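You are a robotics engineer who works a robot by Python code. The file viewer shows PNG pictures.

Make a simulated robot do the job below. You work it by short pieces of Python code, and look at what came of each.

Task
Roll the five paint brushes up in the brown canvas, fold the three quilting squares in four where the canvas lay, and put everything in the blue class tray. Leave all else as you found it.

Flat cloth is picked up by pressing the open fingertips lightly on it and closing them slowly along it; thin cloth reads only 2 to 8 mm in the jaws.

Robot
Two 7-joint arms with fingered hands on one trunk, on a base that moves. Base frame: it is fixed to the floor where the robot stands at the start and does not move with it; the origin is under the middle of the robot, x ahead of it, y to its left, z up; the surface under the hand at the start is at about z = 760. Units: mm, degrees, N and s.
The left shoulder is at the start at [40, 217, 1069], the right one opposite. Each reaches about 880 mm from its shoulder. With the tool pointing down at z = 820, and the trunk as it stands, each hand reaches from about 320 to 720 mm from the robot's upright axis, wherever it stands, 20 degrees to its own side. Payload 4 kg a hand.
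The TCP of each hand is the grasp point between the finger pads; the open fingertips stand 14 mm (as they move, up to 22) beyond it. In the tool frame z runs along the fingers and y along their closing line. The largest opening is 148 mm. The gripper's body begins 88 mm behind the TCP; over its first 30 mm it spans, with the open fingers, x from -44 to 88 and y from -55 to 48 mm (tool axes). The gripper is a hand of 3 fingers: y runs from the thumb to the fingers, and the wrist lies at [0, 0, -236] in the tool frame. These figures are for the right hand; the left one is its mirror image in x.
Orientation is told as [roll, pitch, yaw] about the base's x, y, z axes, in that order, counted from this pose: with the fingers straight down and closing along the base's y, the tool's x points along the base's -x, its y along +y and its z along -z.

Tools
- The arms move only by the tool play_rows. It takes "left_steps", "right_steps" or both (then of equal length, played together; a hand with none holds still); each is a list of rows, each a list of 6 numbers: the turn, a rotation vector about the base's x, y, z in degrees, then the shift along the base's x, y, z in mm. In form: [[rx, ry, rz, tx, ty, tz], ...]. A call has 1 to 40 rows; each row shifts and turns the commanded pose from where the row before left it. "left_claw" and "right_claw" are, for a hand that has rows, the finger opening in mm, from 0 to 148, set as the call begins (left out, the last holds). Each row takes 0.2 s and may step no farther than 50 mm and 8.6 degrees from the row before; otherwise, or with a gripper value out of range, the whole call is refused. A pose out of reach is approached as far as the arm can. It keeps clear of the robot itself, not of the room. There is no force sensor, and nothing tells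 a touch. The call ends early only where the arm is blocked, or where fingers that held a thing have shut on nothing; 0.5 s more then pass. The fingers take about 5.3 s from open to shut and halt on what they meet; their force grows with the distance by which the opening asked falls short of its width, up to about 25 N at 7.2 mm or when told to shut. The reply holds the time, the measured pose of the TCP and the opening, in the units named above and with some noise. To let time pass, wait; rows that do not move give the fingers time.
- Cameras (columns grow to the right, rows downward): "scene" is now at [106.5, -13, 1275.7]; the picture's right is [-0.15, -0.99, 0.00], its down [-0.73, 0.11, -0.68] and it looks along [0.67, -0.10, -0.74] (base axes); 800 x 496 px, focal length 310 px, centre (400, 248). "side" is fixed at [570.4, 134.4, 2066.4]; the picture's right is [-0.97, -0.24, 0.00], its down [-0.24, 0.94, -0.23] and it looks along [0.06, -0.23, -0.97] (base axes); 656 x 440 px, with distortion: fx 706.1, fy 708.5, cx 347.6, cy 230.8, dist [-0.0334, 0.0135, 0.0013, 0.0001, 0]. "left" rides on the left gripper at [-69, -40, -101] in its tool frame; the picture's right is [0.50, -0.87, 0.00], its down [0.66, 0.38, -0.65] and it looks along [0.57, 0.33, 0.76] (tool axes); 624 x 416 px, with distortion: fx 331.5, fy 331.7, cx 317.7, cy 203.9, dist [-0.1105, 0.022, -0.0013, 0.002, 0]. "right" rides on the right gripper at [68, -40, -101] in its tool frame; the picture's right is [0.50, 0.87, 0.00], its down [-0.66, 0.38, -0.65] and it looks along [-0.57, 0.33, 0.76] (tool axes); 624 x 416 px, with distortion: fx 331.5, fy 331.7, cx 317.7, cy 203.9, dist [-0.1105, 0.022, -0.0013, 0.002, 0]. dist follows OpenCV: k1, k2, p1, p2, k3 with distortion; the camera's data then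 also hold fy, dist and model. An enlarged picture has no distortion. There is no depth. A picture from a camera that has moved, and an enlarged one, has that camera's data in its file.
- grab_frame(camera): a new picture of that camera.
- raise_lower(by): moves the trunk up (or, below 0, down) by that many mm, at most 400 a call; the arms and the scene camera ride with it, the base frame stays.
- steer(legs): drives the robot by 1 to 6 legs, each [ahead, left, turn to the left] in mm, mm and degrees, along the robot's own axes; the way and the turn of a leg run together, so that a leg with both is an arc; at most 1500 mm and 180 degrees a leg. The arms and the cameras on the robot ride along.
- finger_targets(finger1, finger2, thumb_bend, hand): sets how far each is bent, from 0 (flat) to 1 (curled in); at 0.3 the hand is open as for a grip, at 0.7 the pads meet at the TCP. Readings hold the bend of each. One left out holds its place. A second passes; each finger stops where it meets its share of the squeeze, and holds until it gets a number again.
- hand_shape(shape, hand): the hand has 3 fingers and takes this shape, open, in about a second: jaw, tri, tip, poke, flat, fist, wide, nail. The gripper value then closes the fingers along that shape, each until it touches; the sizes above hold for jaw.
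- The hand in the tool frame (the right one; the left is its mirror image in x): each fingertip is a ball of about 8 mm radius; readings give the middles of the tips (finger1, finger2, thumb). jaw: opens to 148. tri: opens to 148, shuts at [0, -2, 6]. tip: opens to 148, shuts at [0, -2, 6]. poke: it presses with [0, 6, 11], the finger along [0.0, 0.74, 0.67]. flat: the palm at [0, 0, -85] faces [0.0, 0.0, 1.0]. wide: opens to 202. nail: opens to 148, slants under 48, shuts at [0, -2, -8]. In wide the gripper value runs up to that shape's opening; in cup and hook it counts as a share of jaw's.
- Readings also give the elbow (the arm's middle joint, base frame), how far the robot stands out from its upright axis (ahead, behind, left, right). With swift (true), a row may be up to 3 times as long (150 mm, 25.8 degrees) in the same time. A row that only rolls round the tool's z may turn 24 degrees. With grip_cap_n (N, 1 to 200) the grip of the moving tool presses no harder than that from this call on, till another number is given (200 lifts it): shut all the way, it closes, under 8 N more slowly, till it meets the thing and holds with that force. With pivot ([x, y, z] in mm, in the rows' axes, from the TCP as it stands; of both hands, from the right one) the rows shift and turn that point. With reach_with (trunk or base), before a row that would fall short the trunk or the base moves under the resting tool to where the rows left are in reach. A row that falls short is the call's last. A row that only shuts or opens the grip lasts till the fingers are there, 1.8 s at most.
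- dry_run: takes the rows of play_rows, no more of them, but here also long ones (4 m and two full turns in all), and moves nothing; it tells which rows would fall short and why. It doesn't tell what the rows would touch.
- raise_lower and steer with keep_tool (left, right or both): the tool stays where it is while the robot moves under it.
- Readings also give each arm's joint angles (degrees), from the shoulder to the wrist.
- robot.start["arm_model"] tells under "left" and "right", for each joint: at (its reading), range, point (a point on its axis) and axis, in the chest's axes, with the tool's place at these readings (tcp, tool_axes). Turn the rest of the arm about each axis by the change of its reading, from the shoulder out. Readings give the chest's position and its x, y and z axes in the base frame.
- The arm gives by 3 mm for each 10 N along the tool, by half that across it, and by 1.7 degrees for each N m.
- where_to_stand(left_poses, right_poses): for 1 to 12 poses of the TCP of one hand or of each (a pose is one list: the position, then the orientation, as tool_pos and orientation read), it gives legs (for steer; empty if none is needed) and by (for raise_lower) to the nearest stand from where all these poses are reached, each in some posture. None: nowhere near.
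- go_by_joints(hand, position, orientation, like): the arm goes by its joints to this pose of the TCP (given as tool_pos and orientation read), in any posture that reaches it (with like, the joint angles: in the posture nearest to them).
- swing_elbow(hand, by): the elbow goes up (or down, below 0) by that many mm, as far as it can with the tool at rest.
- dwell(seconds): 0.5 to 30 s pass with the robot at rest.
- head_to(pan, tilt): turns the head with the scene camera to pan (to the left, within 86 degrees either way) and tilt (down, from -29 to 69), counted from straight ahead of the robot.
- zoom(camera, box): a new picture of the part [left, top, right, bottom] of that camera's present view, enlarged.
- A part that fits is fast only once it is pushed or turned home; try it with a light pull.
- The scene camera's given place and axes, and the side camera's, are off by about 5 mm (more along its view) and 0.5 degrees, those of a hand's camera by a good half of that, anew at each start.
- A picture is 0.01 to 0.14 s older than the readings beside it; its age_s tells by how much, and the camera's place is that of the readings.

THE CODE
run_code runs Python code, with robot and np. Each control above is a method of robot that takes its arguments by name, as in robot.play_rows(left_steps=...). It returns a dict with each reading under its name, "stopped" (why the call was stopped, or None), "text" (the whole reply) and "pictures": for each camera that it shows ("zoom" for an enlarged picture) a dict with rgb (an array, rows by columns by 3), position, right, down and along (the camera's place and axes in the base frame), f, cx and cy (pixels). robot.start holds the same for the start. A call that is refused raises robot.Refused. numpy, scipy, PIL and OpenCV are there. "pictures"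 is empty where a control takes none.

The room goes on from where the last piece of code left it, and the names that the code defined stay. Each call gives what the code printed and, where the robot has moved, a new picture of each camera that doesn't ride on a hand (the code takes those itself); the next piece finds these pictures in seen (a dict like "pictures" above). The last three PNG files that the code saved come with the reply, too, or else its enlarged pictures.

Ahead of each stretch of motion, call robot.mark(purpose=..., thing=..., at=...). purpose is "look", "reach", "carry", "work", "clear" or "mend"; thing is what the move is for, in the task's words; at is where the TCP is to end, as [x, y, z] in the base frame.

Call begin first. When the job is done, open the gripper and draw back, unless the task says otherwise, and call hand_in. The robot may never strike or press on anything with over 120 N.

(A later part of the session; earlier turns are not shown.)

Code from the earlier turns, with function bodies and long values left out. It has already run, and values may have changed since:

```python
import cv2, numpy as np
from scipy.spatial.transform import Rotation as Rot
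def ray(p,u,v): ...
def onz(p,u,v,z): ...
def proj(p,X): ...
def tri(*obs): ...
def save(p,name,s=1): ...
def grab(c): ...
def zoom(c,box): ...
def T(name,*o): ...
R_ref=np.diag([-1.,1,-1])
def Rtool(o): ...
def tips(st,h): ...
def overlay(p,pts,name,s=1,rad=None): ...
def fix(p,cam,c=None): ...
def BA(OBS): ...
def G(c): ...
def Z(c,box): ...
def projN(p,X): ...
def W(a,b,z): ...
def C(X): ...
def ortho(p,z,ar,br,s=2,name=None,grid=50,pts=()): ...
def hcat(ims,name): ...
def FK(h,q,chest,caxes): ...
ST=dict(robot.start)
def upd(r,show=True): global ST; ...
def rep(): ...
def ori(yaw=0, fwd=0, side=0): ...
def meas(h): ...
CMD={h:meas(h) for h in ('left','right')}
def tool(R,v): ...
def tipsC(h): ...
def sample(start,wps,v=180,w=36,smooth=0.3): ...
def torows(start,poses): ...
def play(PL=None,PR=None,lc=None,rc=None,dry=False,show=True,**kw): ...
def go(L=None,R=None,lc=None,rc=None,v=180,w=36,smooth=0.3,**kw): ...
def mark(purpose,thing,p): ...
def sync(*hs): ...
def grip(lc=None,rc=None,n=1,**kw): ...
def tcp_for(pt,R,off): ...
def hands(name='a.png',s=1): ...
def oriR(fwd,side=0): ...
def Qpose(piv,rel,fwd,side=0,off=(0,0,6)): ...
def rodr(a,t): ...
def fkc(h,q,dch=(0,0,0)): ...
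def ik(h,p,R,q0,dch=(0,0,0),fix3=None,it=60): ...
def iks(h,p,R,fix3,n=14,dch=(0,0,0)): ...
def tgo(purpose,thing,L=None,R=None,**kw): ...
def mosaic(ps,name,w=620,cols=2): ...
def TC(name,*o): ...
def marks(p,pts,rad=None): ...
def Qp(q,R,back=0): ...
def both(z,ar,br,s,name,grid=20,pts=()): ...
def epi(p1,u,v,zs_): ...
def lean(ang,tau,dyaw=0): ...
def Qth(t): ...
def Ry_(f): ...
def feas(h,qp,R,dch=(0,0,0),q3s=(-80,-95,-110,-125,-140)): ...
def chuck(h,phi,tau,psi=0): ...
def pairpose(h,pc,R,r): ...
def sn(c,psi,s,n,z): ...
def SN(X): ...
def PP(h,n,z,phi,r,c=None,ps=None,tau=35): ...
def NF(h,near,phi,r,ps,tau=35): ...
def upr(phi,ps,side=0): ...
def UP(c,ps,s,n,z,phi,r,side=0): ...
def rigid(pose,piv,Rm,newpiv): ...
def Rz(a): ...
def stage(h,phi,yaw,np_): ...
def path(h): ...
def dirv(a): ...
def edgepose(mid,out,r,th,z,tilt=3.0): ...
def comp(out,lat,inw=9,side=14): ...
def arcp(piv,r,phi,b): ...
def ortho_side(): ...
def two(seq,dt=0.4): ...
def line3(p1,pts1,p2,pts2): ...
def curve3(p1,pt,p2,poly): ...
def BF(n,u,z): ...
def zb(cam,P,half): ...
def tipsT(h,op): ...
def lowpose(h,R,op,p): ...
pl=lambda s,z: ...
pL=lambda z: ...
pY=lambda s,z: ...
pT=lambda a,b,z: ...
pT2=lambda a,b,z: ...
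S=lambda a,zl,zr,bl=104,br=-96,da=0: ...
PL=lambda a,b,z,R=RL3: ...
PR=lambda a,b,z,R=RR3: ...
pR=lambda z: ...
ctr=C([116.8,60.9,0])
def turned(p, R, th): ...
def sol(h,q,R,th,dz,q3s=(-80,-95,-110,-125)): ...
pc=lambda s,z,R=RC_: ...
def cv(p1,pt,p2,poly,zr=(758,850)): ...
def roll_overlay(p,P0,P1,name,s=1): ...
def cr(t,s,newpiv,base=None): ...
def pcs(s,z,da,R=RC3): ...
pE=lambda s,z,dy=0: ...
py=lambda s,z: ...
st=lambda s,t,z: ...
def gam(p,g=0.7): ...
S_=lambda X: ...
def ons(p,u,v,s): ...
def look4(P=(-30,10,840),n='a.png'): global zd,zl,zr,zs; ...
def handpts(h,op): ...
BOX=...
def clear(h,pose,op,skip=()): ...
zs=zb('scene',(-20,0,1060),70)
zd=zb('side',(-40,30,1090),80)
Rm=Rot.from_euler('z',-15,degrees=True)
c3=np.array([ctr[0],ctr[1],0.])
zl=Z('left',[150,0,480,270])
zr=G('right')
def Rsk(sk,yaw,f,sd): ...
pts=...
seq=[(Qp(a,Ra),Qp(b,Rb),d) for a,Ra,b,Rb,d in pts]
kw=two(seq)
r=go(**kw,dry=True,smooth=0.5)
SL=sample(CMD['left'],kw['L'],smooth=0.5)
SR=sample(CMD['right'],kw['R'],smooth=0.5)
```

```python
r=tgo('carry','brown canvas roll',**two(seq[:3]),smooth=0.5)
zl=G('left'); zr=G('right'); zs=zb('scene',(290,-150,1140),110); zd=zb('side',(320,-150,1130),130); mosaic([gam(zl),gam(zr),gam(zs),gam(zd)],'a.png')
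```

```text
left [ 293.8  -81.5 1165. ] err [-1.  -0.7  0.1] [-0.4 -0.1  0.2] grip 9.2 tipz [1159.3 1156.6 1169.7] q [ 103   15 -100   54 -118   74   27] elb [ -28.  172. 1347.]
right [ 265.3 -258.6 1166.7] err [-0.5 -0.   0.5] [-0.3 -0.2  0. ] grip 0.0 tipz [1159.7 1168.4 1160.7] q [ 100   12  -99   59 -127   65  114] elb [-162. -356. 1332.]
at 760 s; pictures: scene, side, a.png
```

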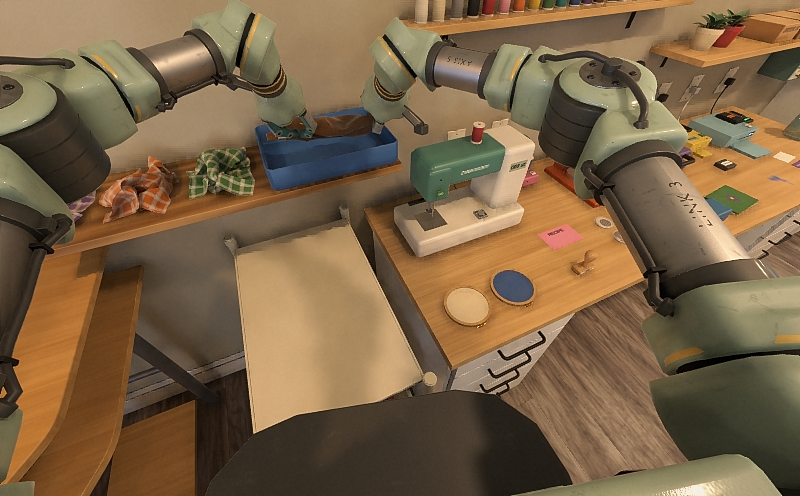

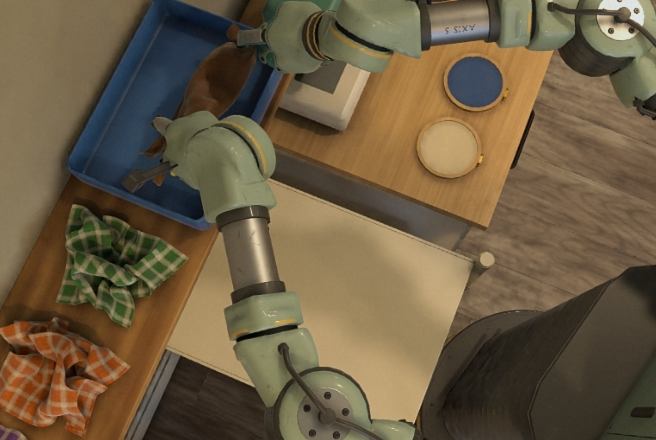

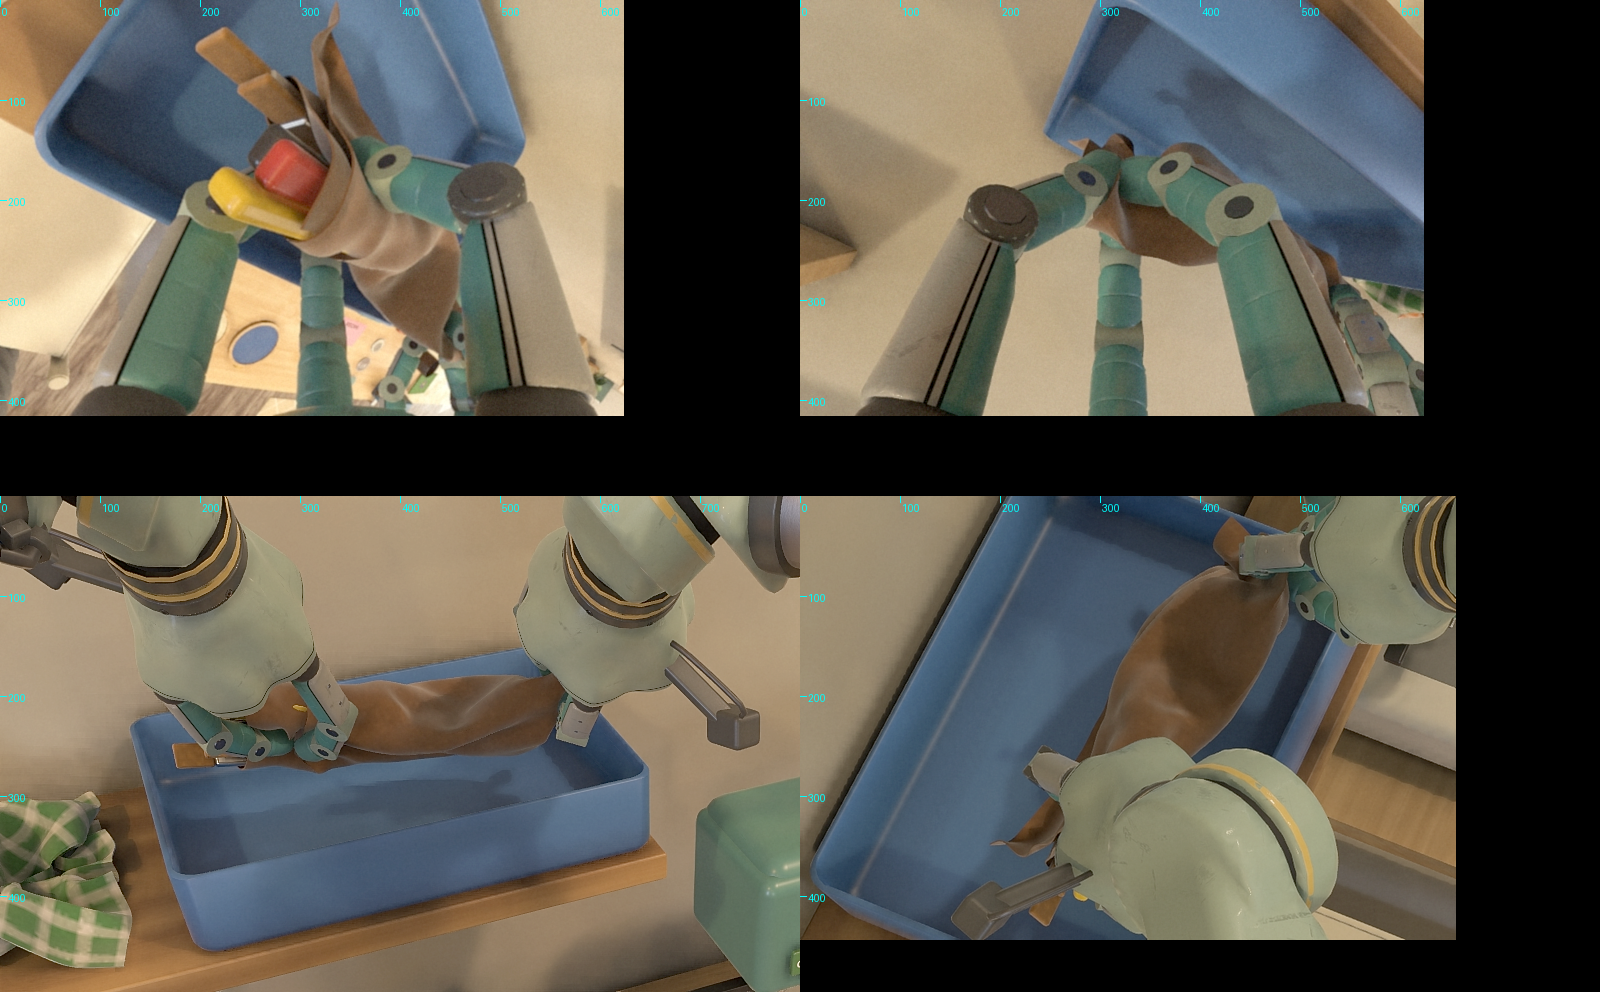

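```python
TC('bristle',(zl,222,30),(zd,240,428)); TC('bristle2',(zs,175,249),(zd,235,425)); TC('tail L',(zl,336,2),(zd,192,348)); TC('right corner',(zr,270,141),(zd,432,20))
z1=zb('scene',(290,-100,1155),40); z2=zb('scene',(280,-220,1150),40); z3=Z('right',[230,100,470,260]); mosaic([gam(z1),gam(z2),gam(z3)],'a.png')
```

```text
bristle [ 321.9  -27.4 1109.4] [2.4, 2.4]
bristle2 [ 306.6  -19.2 1157.8] [2.2, 2.2]
tail L [ 355.7  -50.2 1139.8] [0.9, 0.9]
right corner [ 315.4 -280.6 1146.5] [0.9, 0.9]
at 760 s; pictures: a.png
```

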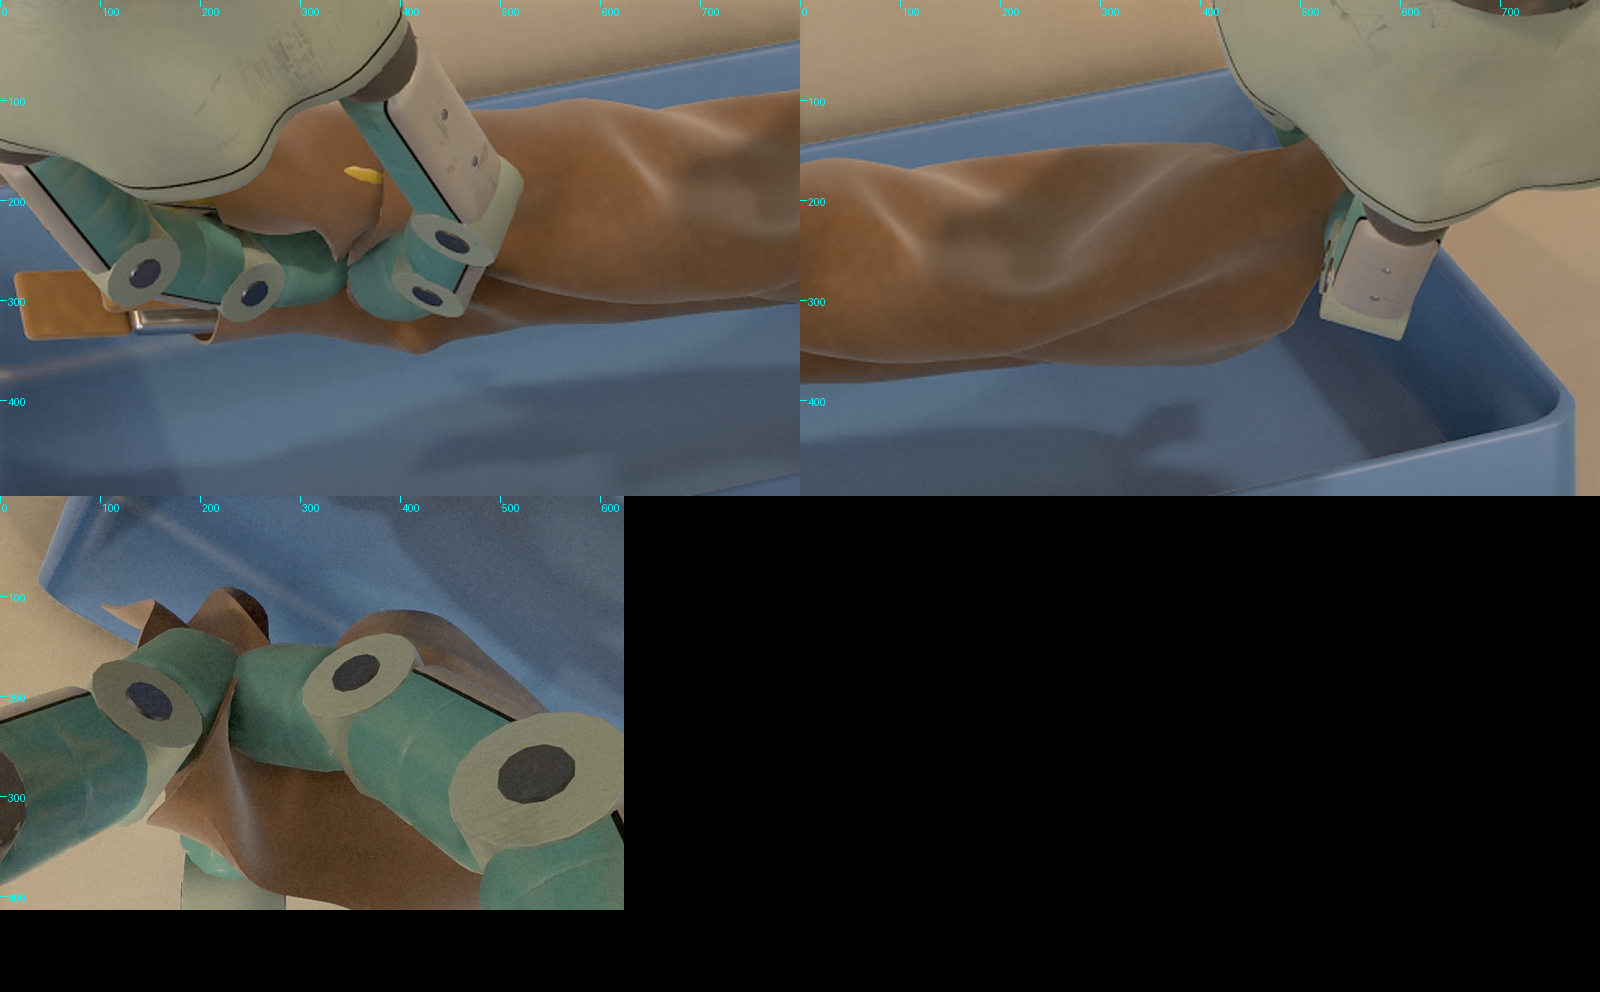

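```python
d1=zb('side',(320,-90,1150),45); d2=zb('side',(305,-215,1150),50); l1=Z('left',[270,0,510,160]); l2=Z('left',[300,180,560,400])
mosaic([gam(d1),gam(d2),gam(l1),gam(l2)],'a.png')
for uv in [(192,348),(250,300),(290,250),(305,200),(320,150),(350,105),(400,70),(470,170),(430,230)]:
    print(uv,[C(onz(zd,*uv,z)).round() for z in (1130,1165)])
```

```text
(192, 348) [array([ 359.,  -53., 1130.]), array([ 344.,  -45., 1165.])]
(250, 300) [array([ 342.,  -91., 1130.]), array([ 328.,  -82., 1165.])]
(290, 250) [array([ 335., -127., 1130.]), array([ 321., -117., 1165.])]
(305, 200) [array([ 340., -158., 1130.]), array([ 326., -146., 1165.])]
(320, 150) [array([ 346., -189., 1130.]), array([ 332., -177., 1165.])]
(350, 105) [array([ 343., -221., 1130.]), array([ 328., -208., 1165.])]
(400, 70) [array([ 326., -253., 1130.]), array([ 312., -238., 1165.])]
(470, 170) [array([ 262., -211., 1130.]), array([ 250., -198., 1165.])]
(430, 230) [array([ 267., -169., 1130.]), array([ 255., -157., 1165.])]
at 760 s; pictures: a.png
```

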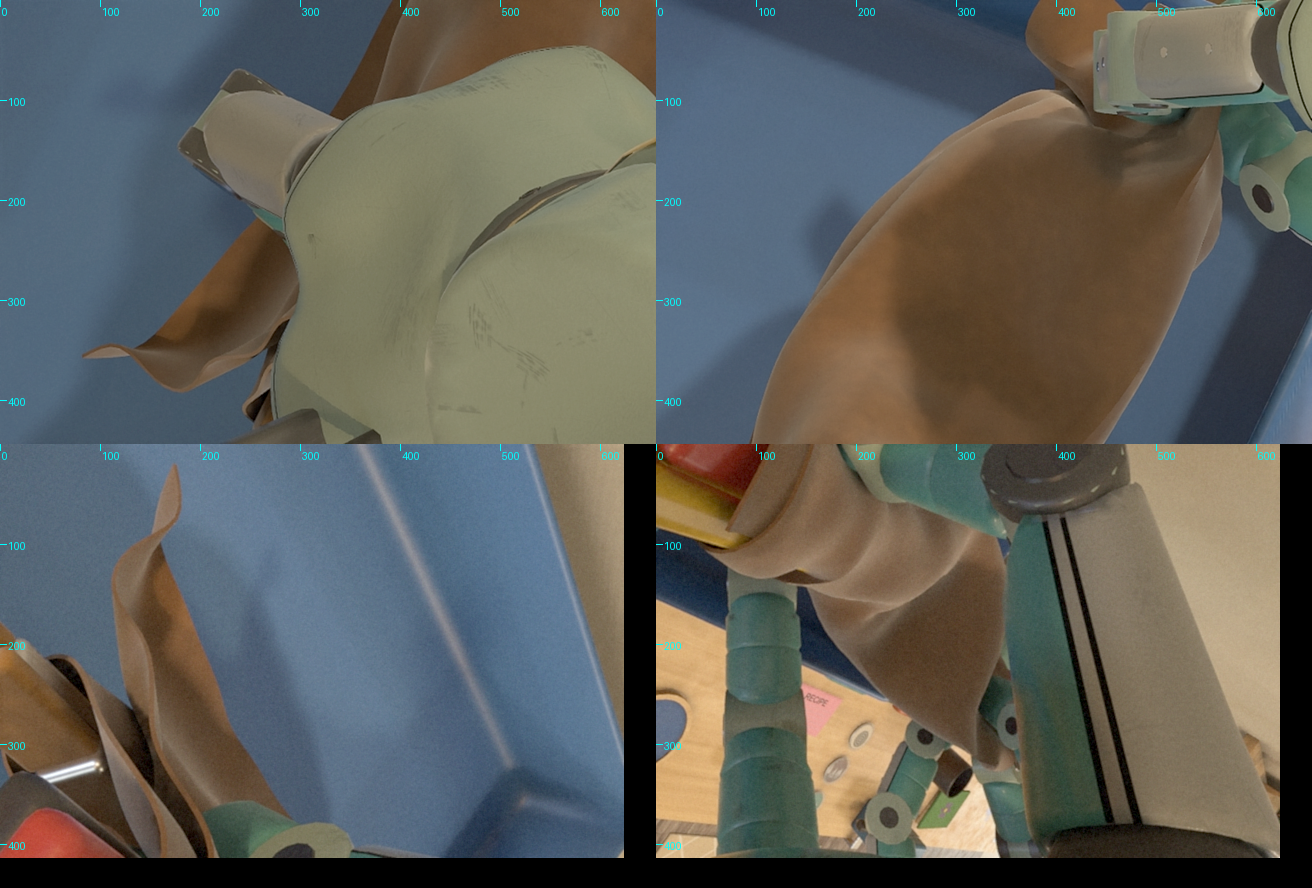

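```python
pts=[((312,-84,1122),Rsk(-9,90,32,-9),(288,-259,1148),Rsk(-9,10,45,0),0.8),
     ((336,-84,1100),Rsk(-9,90,37,-10),(310,-256,1136),Rsk(-9,12,49,0),0.6),
     ((377,-84,1089),Rsk(-9,90,45,-10),(345,-254,1124),Rsk(-9,14,55,0),0.9)]
seq=[(Qp(a,Ra),Qp(b,Rb),d) for a,Ra,b,Rb,d in pts]
kw=two(seq); r=go(**kw,dry=True,smooth=0.3)
SL=sample(CMD['left'],kw['L'],smooth=0.3); SR=sample(CMD['right'],kw['R'],smooth=0.3)
print([clear('left',p,10) for p in SL]); print([clear('right',p,0) for p in SR])
print([round(np.linalg.norm(a[0]+tool(a[1],[0,0,6])-b[0]-tool(b[1],[0,0,6]))) for a,b in zip(SL,SR)])
```

```text
13 rows: every row is in reach
left fingertips at the last pose, as now bent (base frame): [[948.0, -158.0, 1088.0], [938.0, -170.0, 1084.0], [960.0, -164.0, 1100.0]]
right fingertips at the last pose, as now bent (base frame): [[889.0, -319.0, 1121.0], [900.0, -315.0, 1131.0], [892.0, -329.0, 1125.0]]
[(47, 'front'), (41, 'front'), (34, 'left'), (27, 'left'), (21, 'left'), (17, 'left'), (14, 'left'), (13, 'left'), (12, 'left'), (11, 'left'), (11, 'left'), (9, 'left'), (8, 'left')]
[(32, 'front'), (28, 'front'), (25, 'front'), (21, 'front'), (16, 'front'), (11, 'front'), (6, 'front'), (6, 'front'), (9, 'front'), (9, 'front'), (12, 'front'), (11, 'front'), (12, 'front')]
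[179, 179, 178, 178, 178, 178, 178, 178, 177, 177, 177, 177, 176]
at 760 s; pictures: scene, side
```

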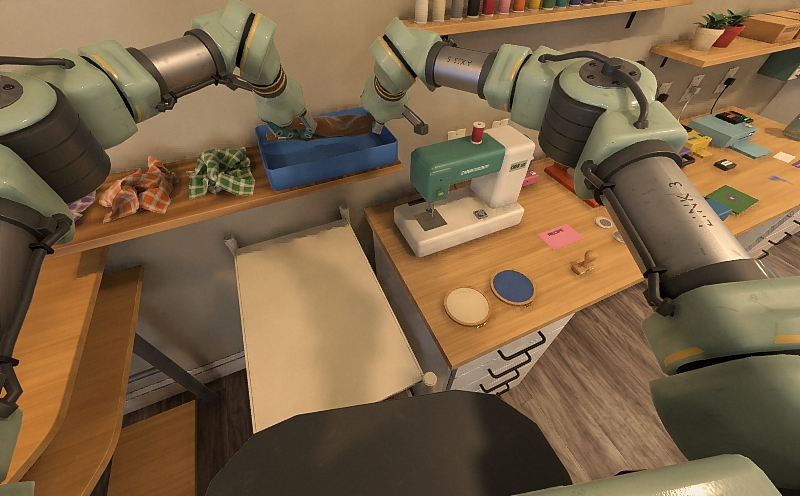

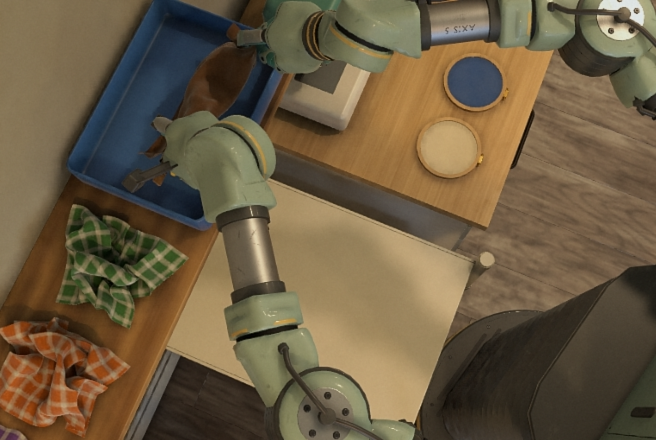

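```python
pts[1]=((336,-84,1100),Rsk(-9,90,37,-10),(312,-256,1138),Rsk(-9,12,49,0),0.6)
seq=[(Qp(a,Ra),Qp(b,Rb),d) for a,Ra,b,Rb,d in pts]
r=tgo('carry','brown canvas roll',**two(seq),smooth=0.3)
zl=G('left'); zr=G('right'); zs=zb('scene',(340,-150,1100),100); zd=zb('side',(350,-150,1090),130); mosaic([gam(zl),gam(zr),gam(zs),gam(zd)],'a.png')
```

```text
left [ 372.3  -82.8 1092.6] err [-0.7 -0.5 -0.6] [-0.   0.  -0.2] grip 9.2 tipz [1087.8 1084.  1100.4] q [  90   10  -94   34 -117   51   20] elb [ -25.  138. 1270.]
right [ 343.4 -253.1 1127.7] err [3.3 0.1 0.3] [-0.2 -0.   0.1] grip 0.0 tipz [1120.5 1130.3 1123.4] q [  91   -4  -96   25 -126   46  102] elb [-132. -259. 1273.]
at 765 s; pictures: scene, side, a.png
```

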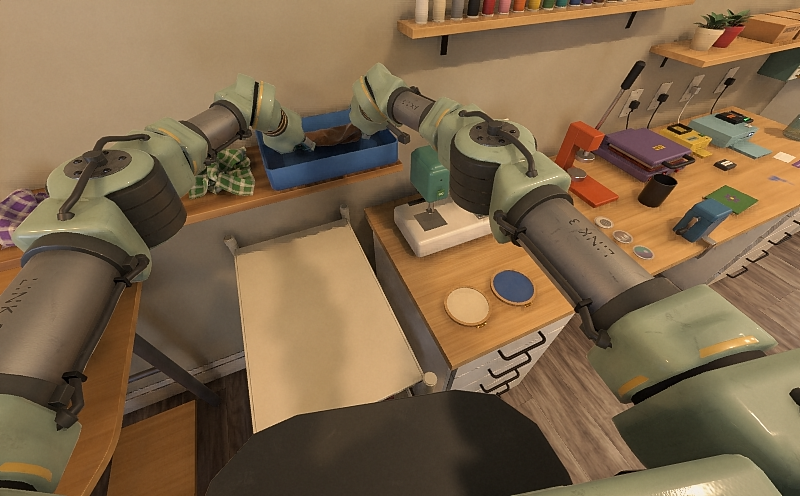

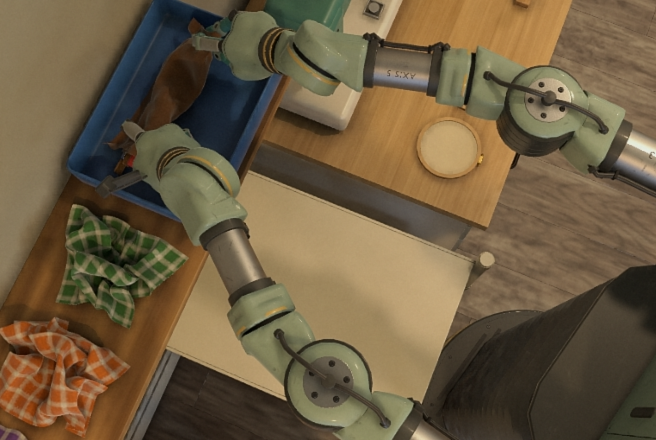

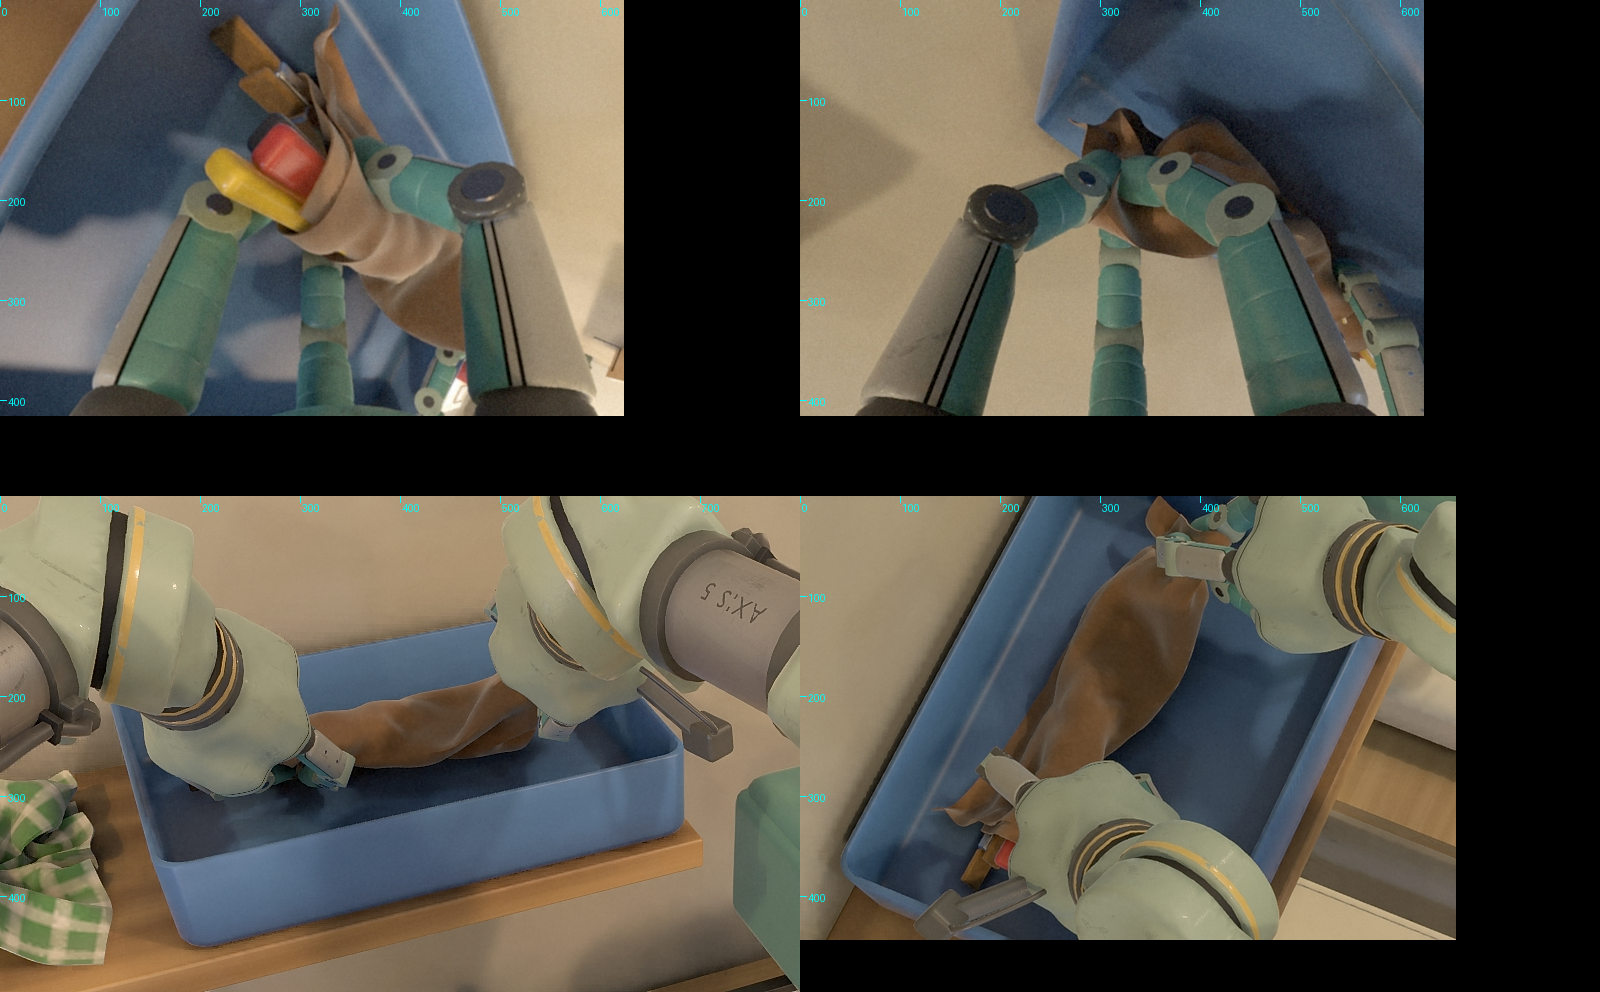

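```python
res=[]
for yaw in (0,14,30,45,60):
  for f in (50,55,60):
    for sd in (-8,0,8):
      for (a,b) in ((345,-250),(355,-248)):
        R_=Rsk(-9,yaw,f,sd)
        zs_=[z for z in range(1085,1130,3) if clear('right',Qp((a,b,z),R_),24)[0]>=5]
        if zs_ and sol('right',(a,b,zs_[0]),R_,-15,200,(-96,)): res.append((zs_[0],yaw,f,sd,a,b))
print(sorted(res)[:14])
print([ (z,clear('left',Qp((377,-86,z),Rsk(-9,90,45,sd)),op)) for z in (1086,1083) for sd in (-10,-5) for op in (10,30,45)])
```

```text
[]
[(1086, (10, 'left')), (1086, (6, 'floor')), (1086, (1, 'left')), (1086, (12, 'floor')), (1086, (8, 'floor')), (1086, (3, 'left')), (1083, (8, 'floor')), (1083, (3, 'floor')), (1083, (0, 'floor')), (1083, (9, 'floor')), (1083, (5, 'floor')), (1083, (2, 'floor'))]
at 765 s; pictures: none, as the robot has not moved
```

```python
def clear2(h,pose,op,skip=()):
    H=handpts(h,op); X=pose[0]+pose[1].apply(H[:,:3]@R_ref.T); out=[]
    for k,(lo,hi) in BOX.items():
        if k in skip: continue
        d=np.linalg.norm(np.maximum(0,np.maximum(np.array(lo)-X,X-np.array(hi))),axis=1)-H[:,3]; i=d.argmin(); out.append((round(d[i]),k,H[i,:3].round().astype(int).tolist()))
    return sorted(out)[:2]
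for yaw in (0,14,30,45,60):
    for z in (1124,1110,1100): print(yaw,z,clear2('right',Qp((348,-248,z),Rsk(-9,yaw,55,0)),24))
print(ik('right',*turned(*CMD['right'],-15),ST['right_joint angles'],(0,0,200))[:2])
```

```text
0 1124 [(9, 'front', [68, -40, -101]), (13, 'right', [0, -40, -14])]
0 1110 [(0, 'right', [0, -46, -20]), (3, 'front', [68, -40, -101])]
0 1100 [(-8, 'right', [0, -52, -27]), (-2, 'front', [47, 0, -96])]
14 1124 [(10, 'front', [43, 25, -70]), (17, 'right', [68, -40, -101])]
14 1110 [(2, 'front', [39, 22, -88]), (7, 'right', [68, -40, -101])]
14 1100 [(-6, 'front', [39, 22, -88]), (0, 'right', [0, -46, -20])]
30 1124 [(7, 'front', [43, 25, -70]), (25, 'floor', [50, 29, -33])]
30 1110 [(0, 'front', [39, 22, -88]), (11, 'floor', [50, 29, -33])]
30 1100 [(-9, 'front', [39, 22, -88]), (1, 'floor', [50, 29, -33])]
45 1124 [(7, 'front', [43, 25, -70]), (26, 'floor', [50, 29, -33])]
45 1110 [(1, 'front', [43, 25, -70]), (12, 'floor', [50, 29, -33])]
45 1100 [(-8, 'front', [39, 22, -88]), (2, 'floor', [50, 29, -33])]
60 1124 [(11, 'front', [43, 25, -70]), (15, 'right', [50, 29, -33])]
60 1110 [(2, 'front', [43, 25, -70]), (15, 'right', [50, 29, -33])]
60 1100 [(-5, 'front', [39, 22, -88]), (7, 'floor', [50, 29, -33])]
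(array([  72.3,  -19.8, -146.2,   14. ,  -90.5,   14.3,  122.1]), np.float64(109.13439045027489))
at 765 s; pictures: none, as the robot has not moved
```

```python
pR=Qp((341,-239,1114),Rsk(-9,12,52,0)); pL=Qp((377,-86,1086),Rsk(-9,90,45,-6))
print(clear2('right',pR,0),clear2('right',pR,26),clear2('left',pL,10))
r=tgo('carry','brown canvas roll',**two([(pL,pR,0.7)]),smooth=0.2)
mark('clear','brown canvas roll',pR[0]); r=grip(rc=26,n=2,grip_cap_n=200)
zl=G('left'); zr=G('right'); zs=zb('scene',(340,-150,1100),100); zd=zb('side',(350,-150,1090),130); mosaic([gam(zl),gam(zr),gam(zs),gam(zd)],'a.png')
```

```text
[(6, 'front', [39, 23, -70]), (21, 'right', [0, -40, -27])] [(2, 'front', [43, 25, -70]), (15, 'right', [0, -41, -14])] [(12, 'floor', [-11, 6, 6]), (14, 'left', [-41, 24, -70])]
left [ 372.   -85.6 1090.7] err [-1.  -0.8  0.5] [-0.2  0.1  0. ] grip 9.2 tipz [1086.  1081.5 1098.4] q [  91    7  -97   32 -120   53   24] elb [ -27.  121. 1273.]
right [ 340.2 -238.4 1118.3] err [ 3.9 -0.2  0.6] [-0.3 -0.   0.1] grip 0.0 tipz [1111.1 1120.6 1113.5] q [  90   -9  -94   16 -122   48   96] elb [-130. -226. 1270.]
right [ 340.3 -238.3 1118.6] err [ 3.9 -0.   0.9] [-0.4 -0.  -0. ] grip 26.9 tipz [1099.5 1128.1 1118.2] q [  90   -9  -94   16 -122   47   96] elb [-130. -226. 1270.]
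at 771 s; pictures: scene, side, a.png
```

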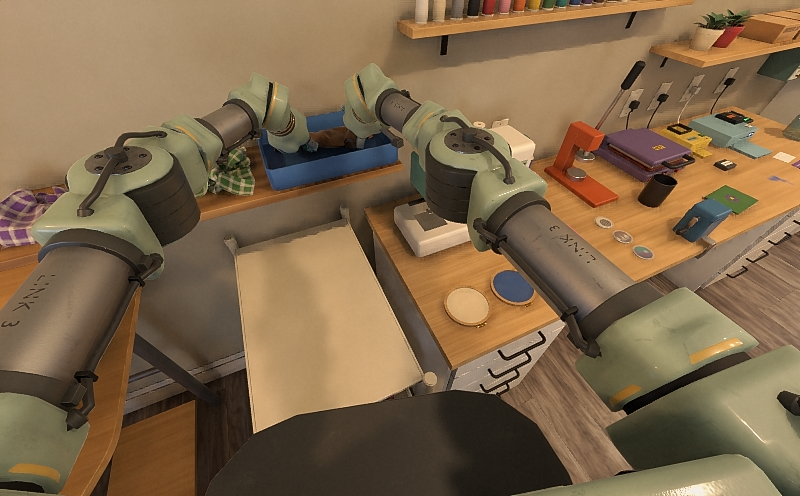

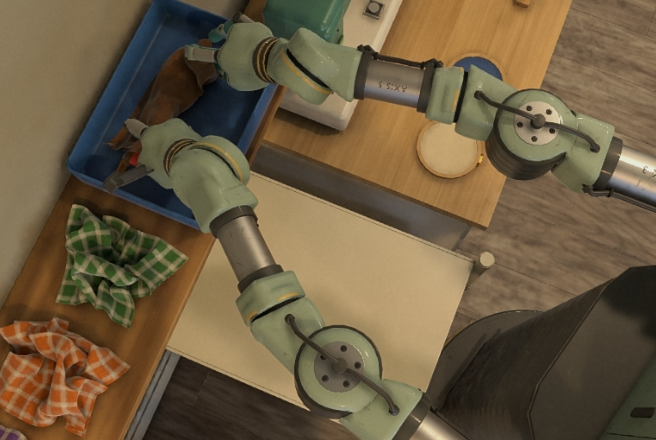

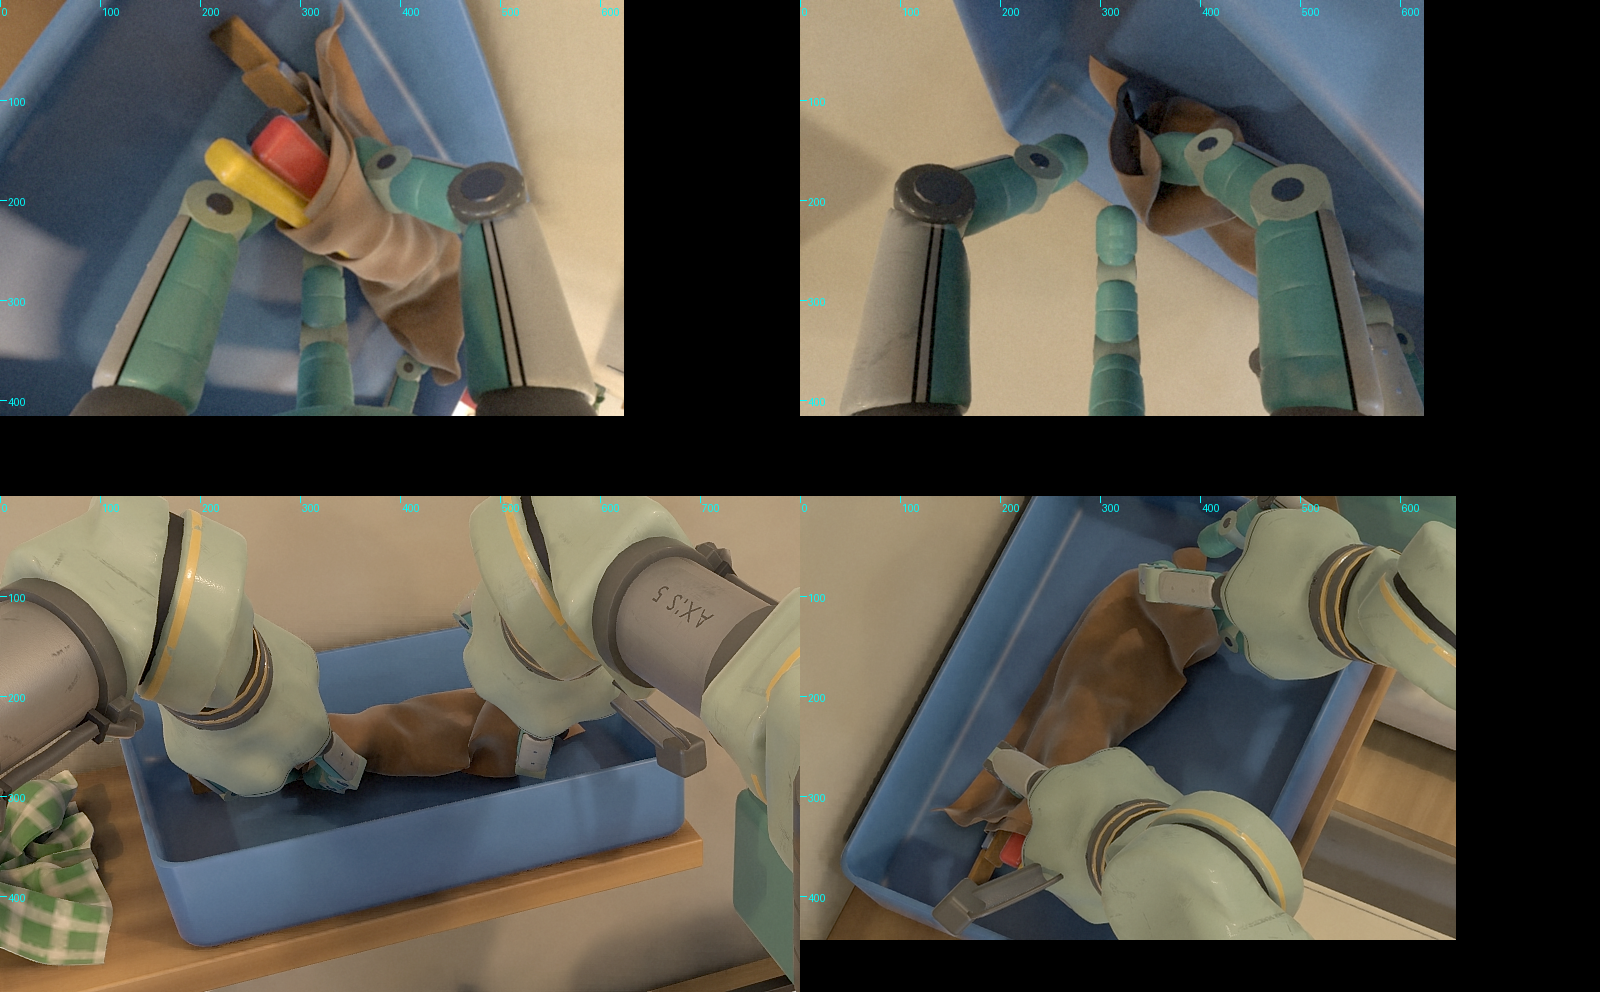

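```python
z0=Z('right',[240,30,480,250])
p0,R0=CMD['right']
Rw=[(p0+[-16,-2,20],R0,50),(p0+[-55,-4,62],Rsk(-9,12,48,0),110)]
print([clear2('right',p,26)[0] for p in sample(CMD['right'],Rw)])
r=tgo('clear','brown canvas roll',R=Rw)
zl=G('left'); zr=G('right'); zs=zb('scene',(360,-170,1080),70); zd=zb('side',(370,-170,1075),100); mosaic([gam(z0),gam(zr),gam(zs),gam(zd)],'a.png')
```

```text
[(2, 'front', [43, 25, -70]), (4, 'front', [47, 27, -51]), (2, 'front', [47, 27, -51]), (1, 'front', [51, 30, -33]), (13, 'front', [51, 30, -33]), (28, 'front', [51, 30, -33]), (34, 'front', [46, 26, -27])]
right [ 281.  -241.9 1180.3] err [-0.3  0.3  0.6] [-0.  -0.2  0. ] grip 26.9 tipz [1161.8 1188.9 1179.3] q [ 101    8 -100   55 -130   64  113] elb [-153. -330. 1337.]
at 773 s; pictures: scene, side, a.png
```

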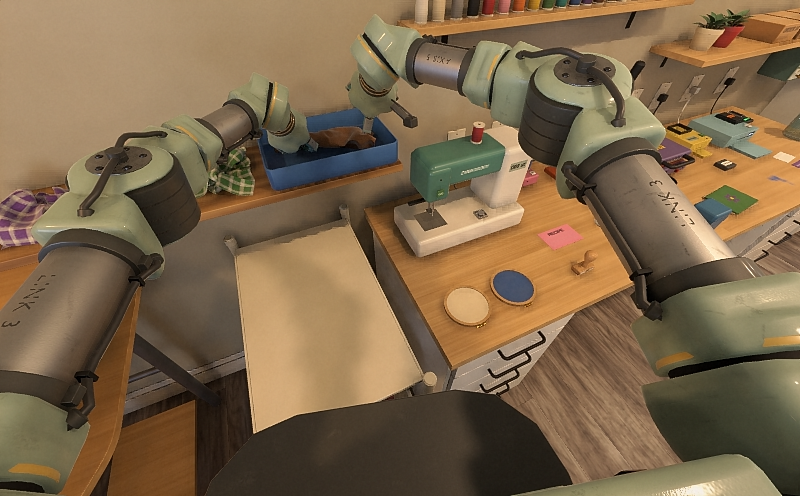

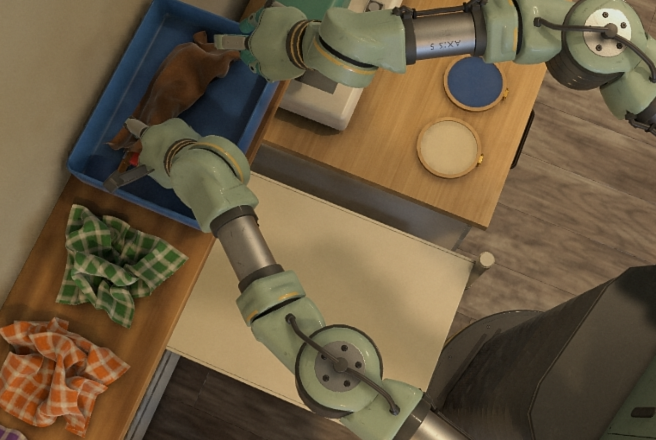

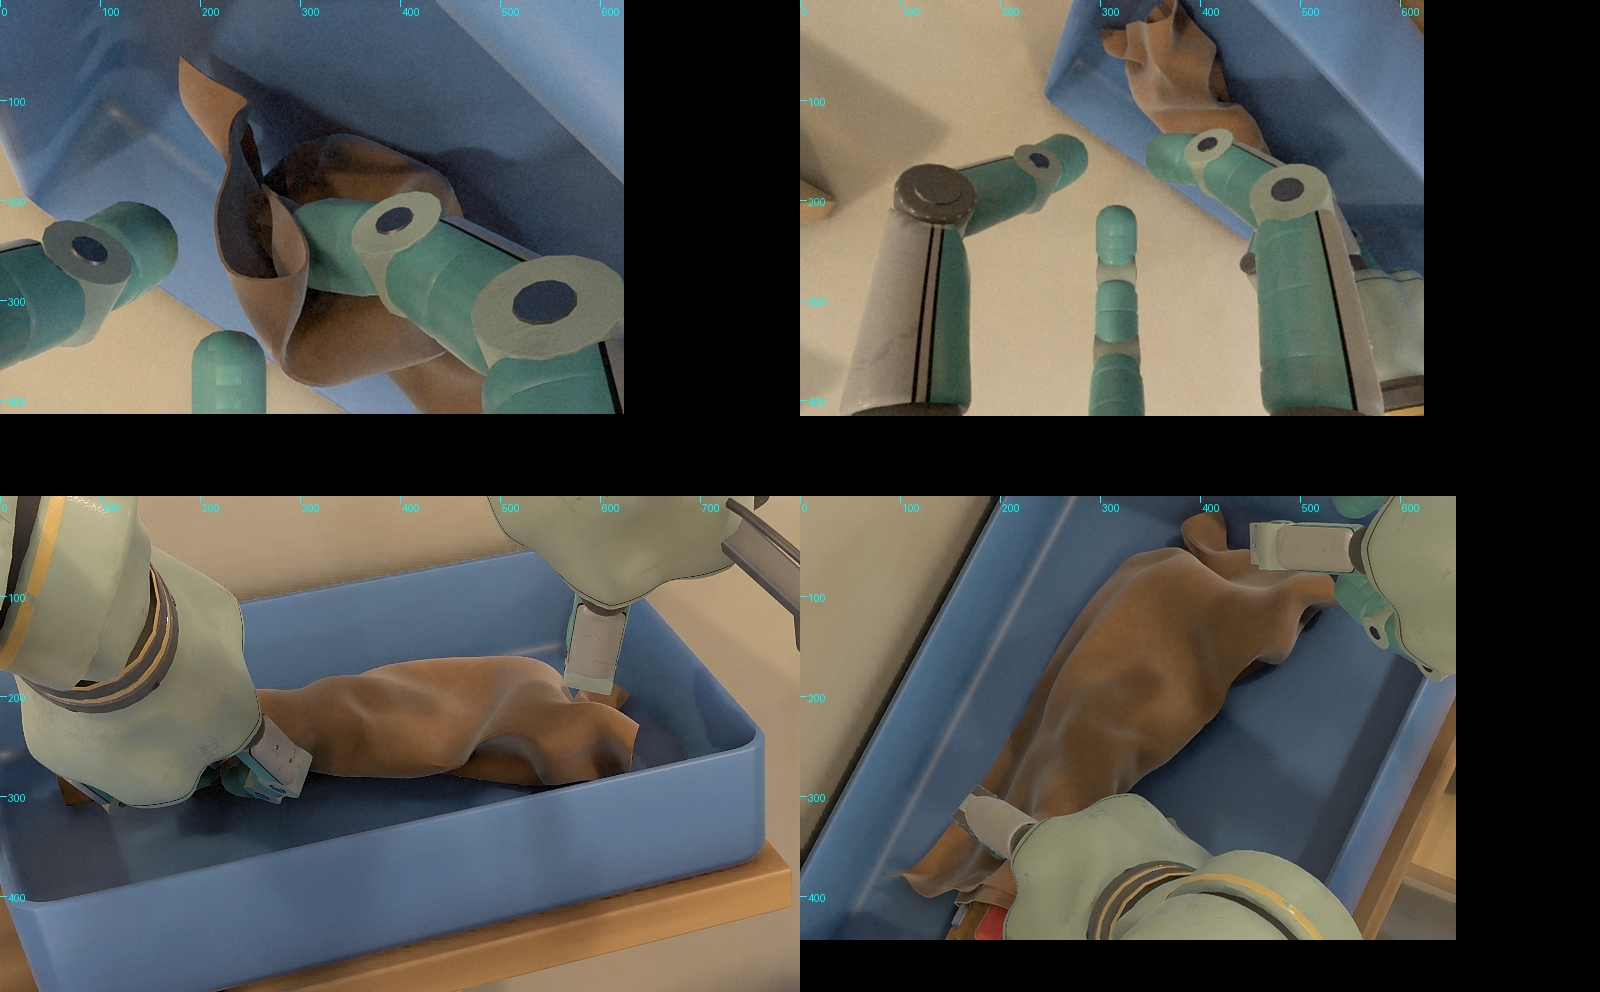

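```python
print([(th,[f for f in (14,17,20,23,26) if sol('left',(388,-88,1088),Rsk(-6,90,f,-6),th,200,(-95,-110))]) for th in (-40,-45,-50)])
r=tgo('clear','brown canvas roll',R=[Qp((120,-190,1195),Rsk(-9,12,25,0))],v=200)
mark('carry','brown canvas roll',CMD['left'][0])
r=upd(robot.steer(legs=[[0,0,-30]],keep_tool='left')); print(r['stopped'], r['robot x, y, heading'])
print(CMD['left'][0])
zl=G('left'); zd=zb('side',(370,-130,1075),110); mosaic([gam(zl),gam(zd)],'a.png')
```

```text
[(-40, [14, 17, 20, 23, 26]), (-45, [14, 17, 20, 23, 26]), (-50, [14, 17, 20, 23, 26])]
right [ 116.1 -190.3 1201.3] err [-1.4 -0.7  0.9] [-0.2 -0.2 -0.1] grip 26.9 tipz [1188.1 1203.3 1197.8] q [ 114   15 -102   82 -115   90  113] elb [-192. -366. 1414.]
left cart [ 369.1  -86.6 1090.3] ori [-45.0, 4.6, 67.6] grip 9.2 q [98.4, 61.6, -105.3, 82.2, -141.8, 64.4, 50.8] elb [  58.9  203.7 1293. ]
right cart [ -59.6 -462.3 1201.7] ori [-5.9, -24.6, -34.9] grip 26.9 q [114.3, 14.7, -102.0, 81.6, -114.9, 90.0, 112.9] elb [-415.1 -460.6 1414. ]
None [117.1, 57.8, -54.1]
[ 372.9  -84.7 1090.2]
at 779 s; pictures: scene, side, a.png
```

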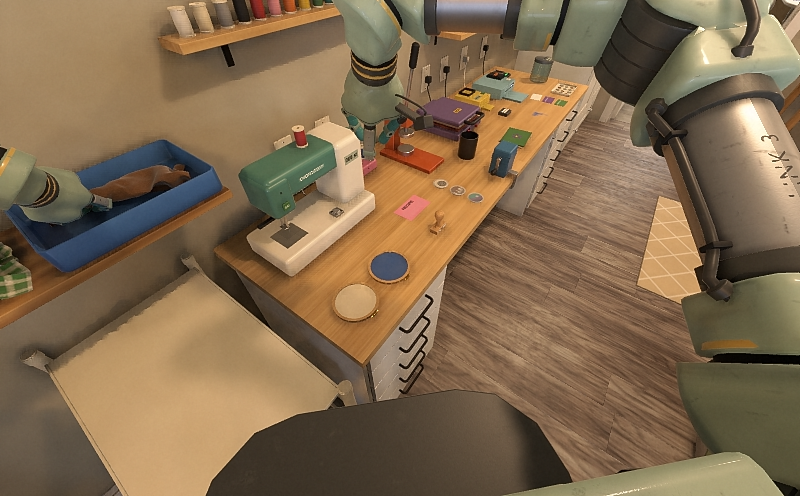

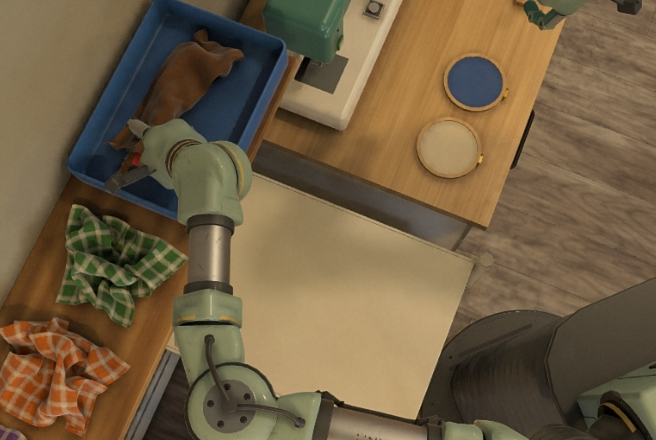

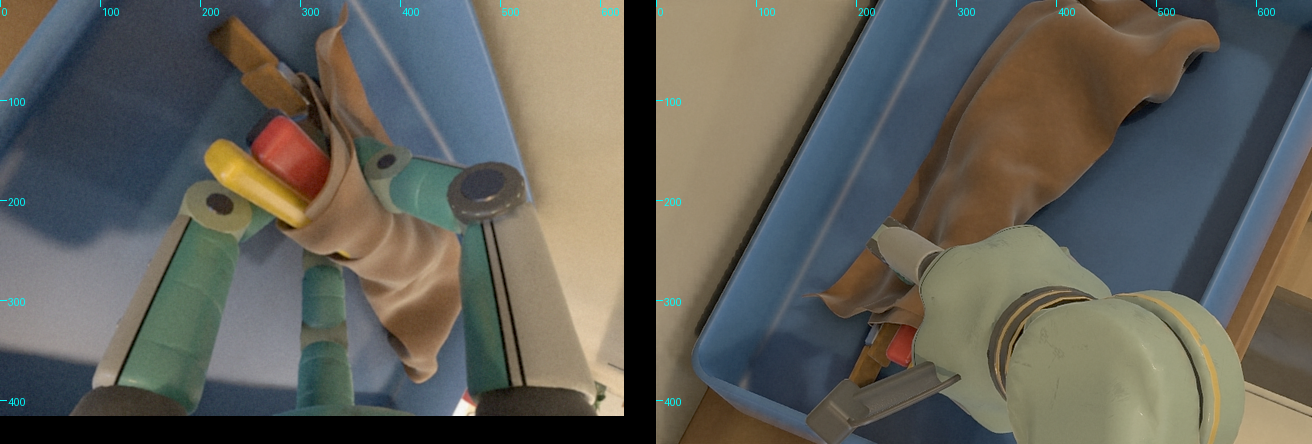

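```python
CMD['right']=meas('right'); sync('left')
Rrel=Rsk(-5,90,18,0); pL=Qp((384,-89,1087),Rrel)
Lw=[(*Qp((379,-88,1089),Rsk(-7,90,32,-3)),30),(*pL,30)]
print([clear2('left',p,10)[0] for p in sample(CMD['left'],Lw,w=24)],clear2('left',pL,50))
r=tgo('carry','brown canvas roll',L=Lw,w=24)
zl=G('left'); zd=zb('side',(380,-130,1075),110); zs=zb('scene',(370,-130,1080),85); mosaic([gam(zl),gam(zd),gam(zs)],'a.png')
```

```text
[(12, 'floor', [-11, 6, 6]), (13, 'floor', [-11, 6, 6]), (15, 'floor', [-11, 6, 6]), (16, 'floor', [-11, 6, 6]), (16, 'floor', [-11, 6, 6]), (16, 'floor', [-11, 6, 6]), (16, 'floor', [-11, 6, 6]), (16, 'floor', [-11, 6, 6])] [(10, 'left', [-61, 36, -33]), (12, 'wall', [0, -71, -33])]
left [ 383.7  -91.7 1092.9] err [ 1.5 -2.9  0.2] [-0.6  0.1  0.1] grip 9.2 tipz [1087.6 1084.7 1092.7] q [  99   37 -106   27 -112   89    4] elb [  58.   50. 1309.]
at 782 s; pictures: scene, side, a.png
```

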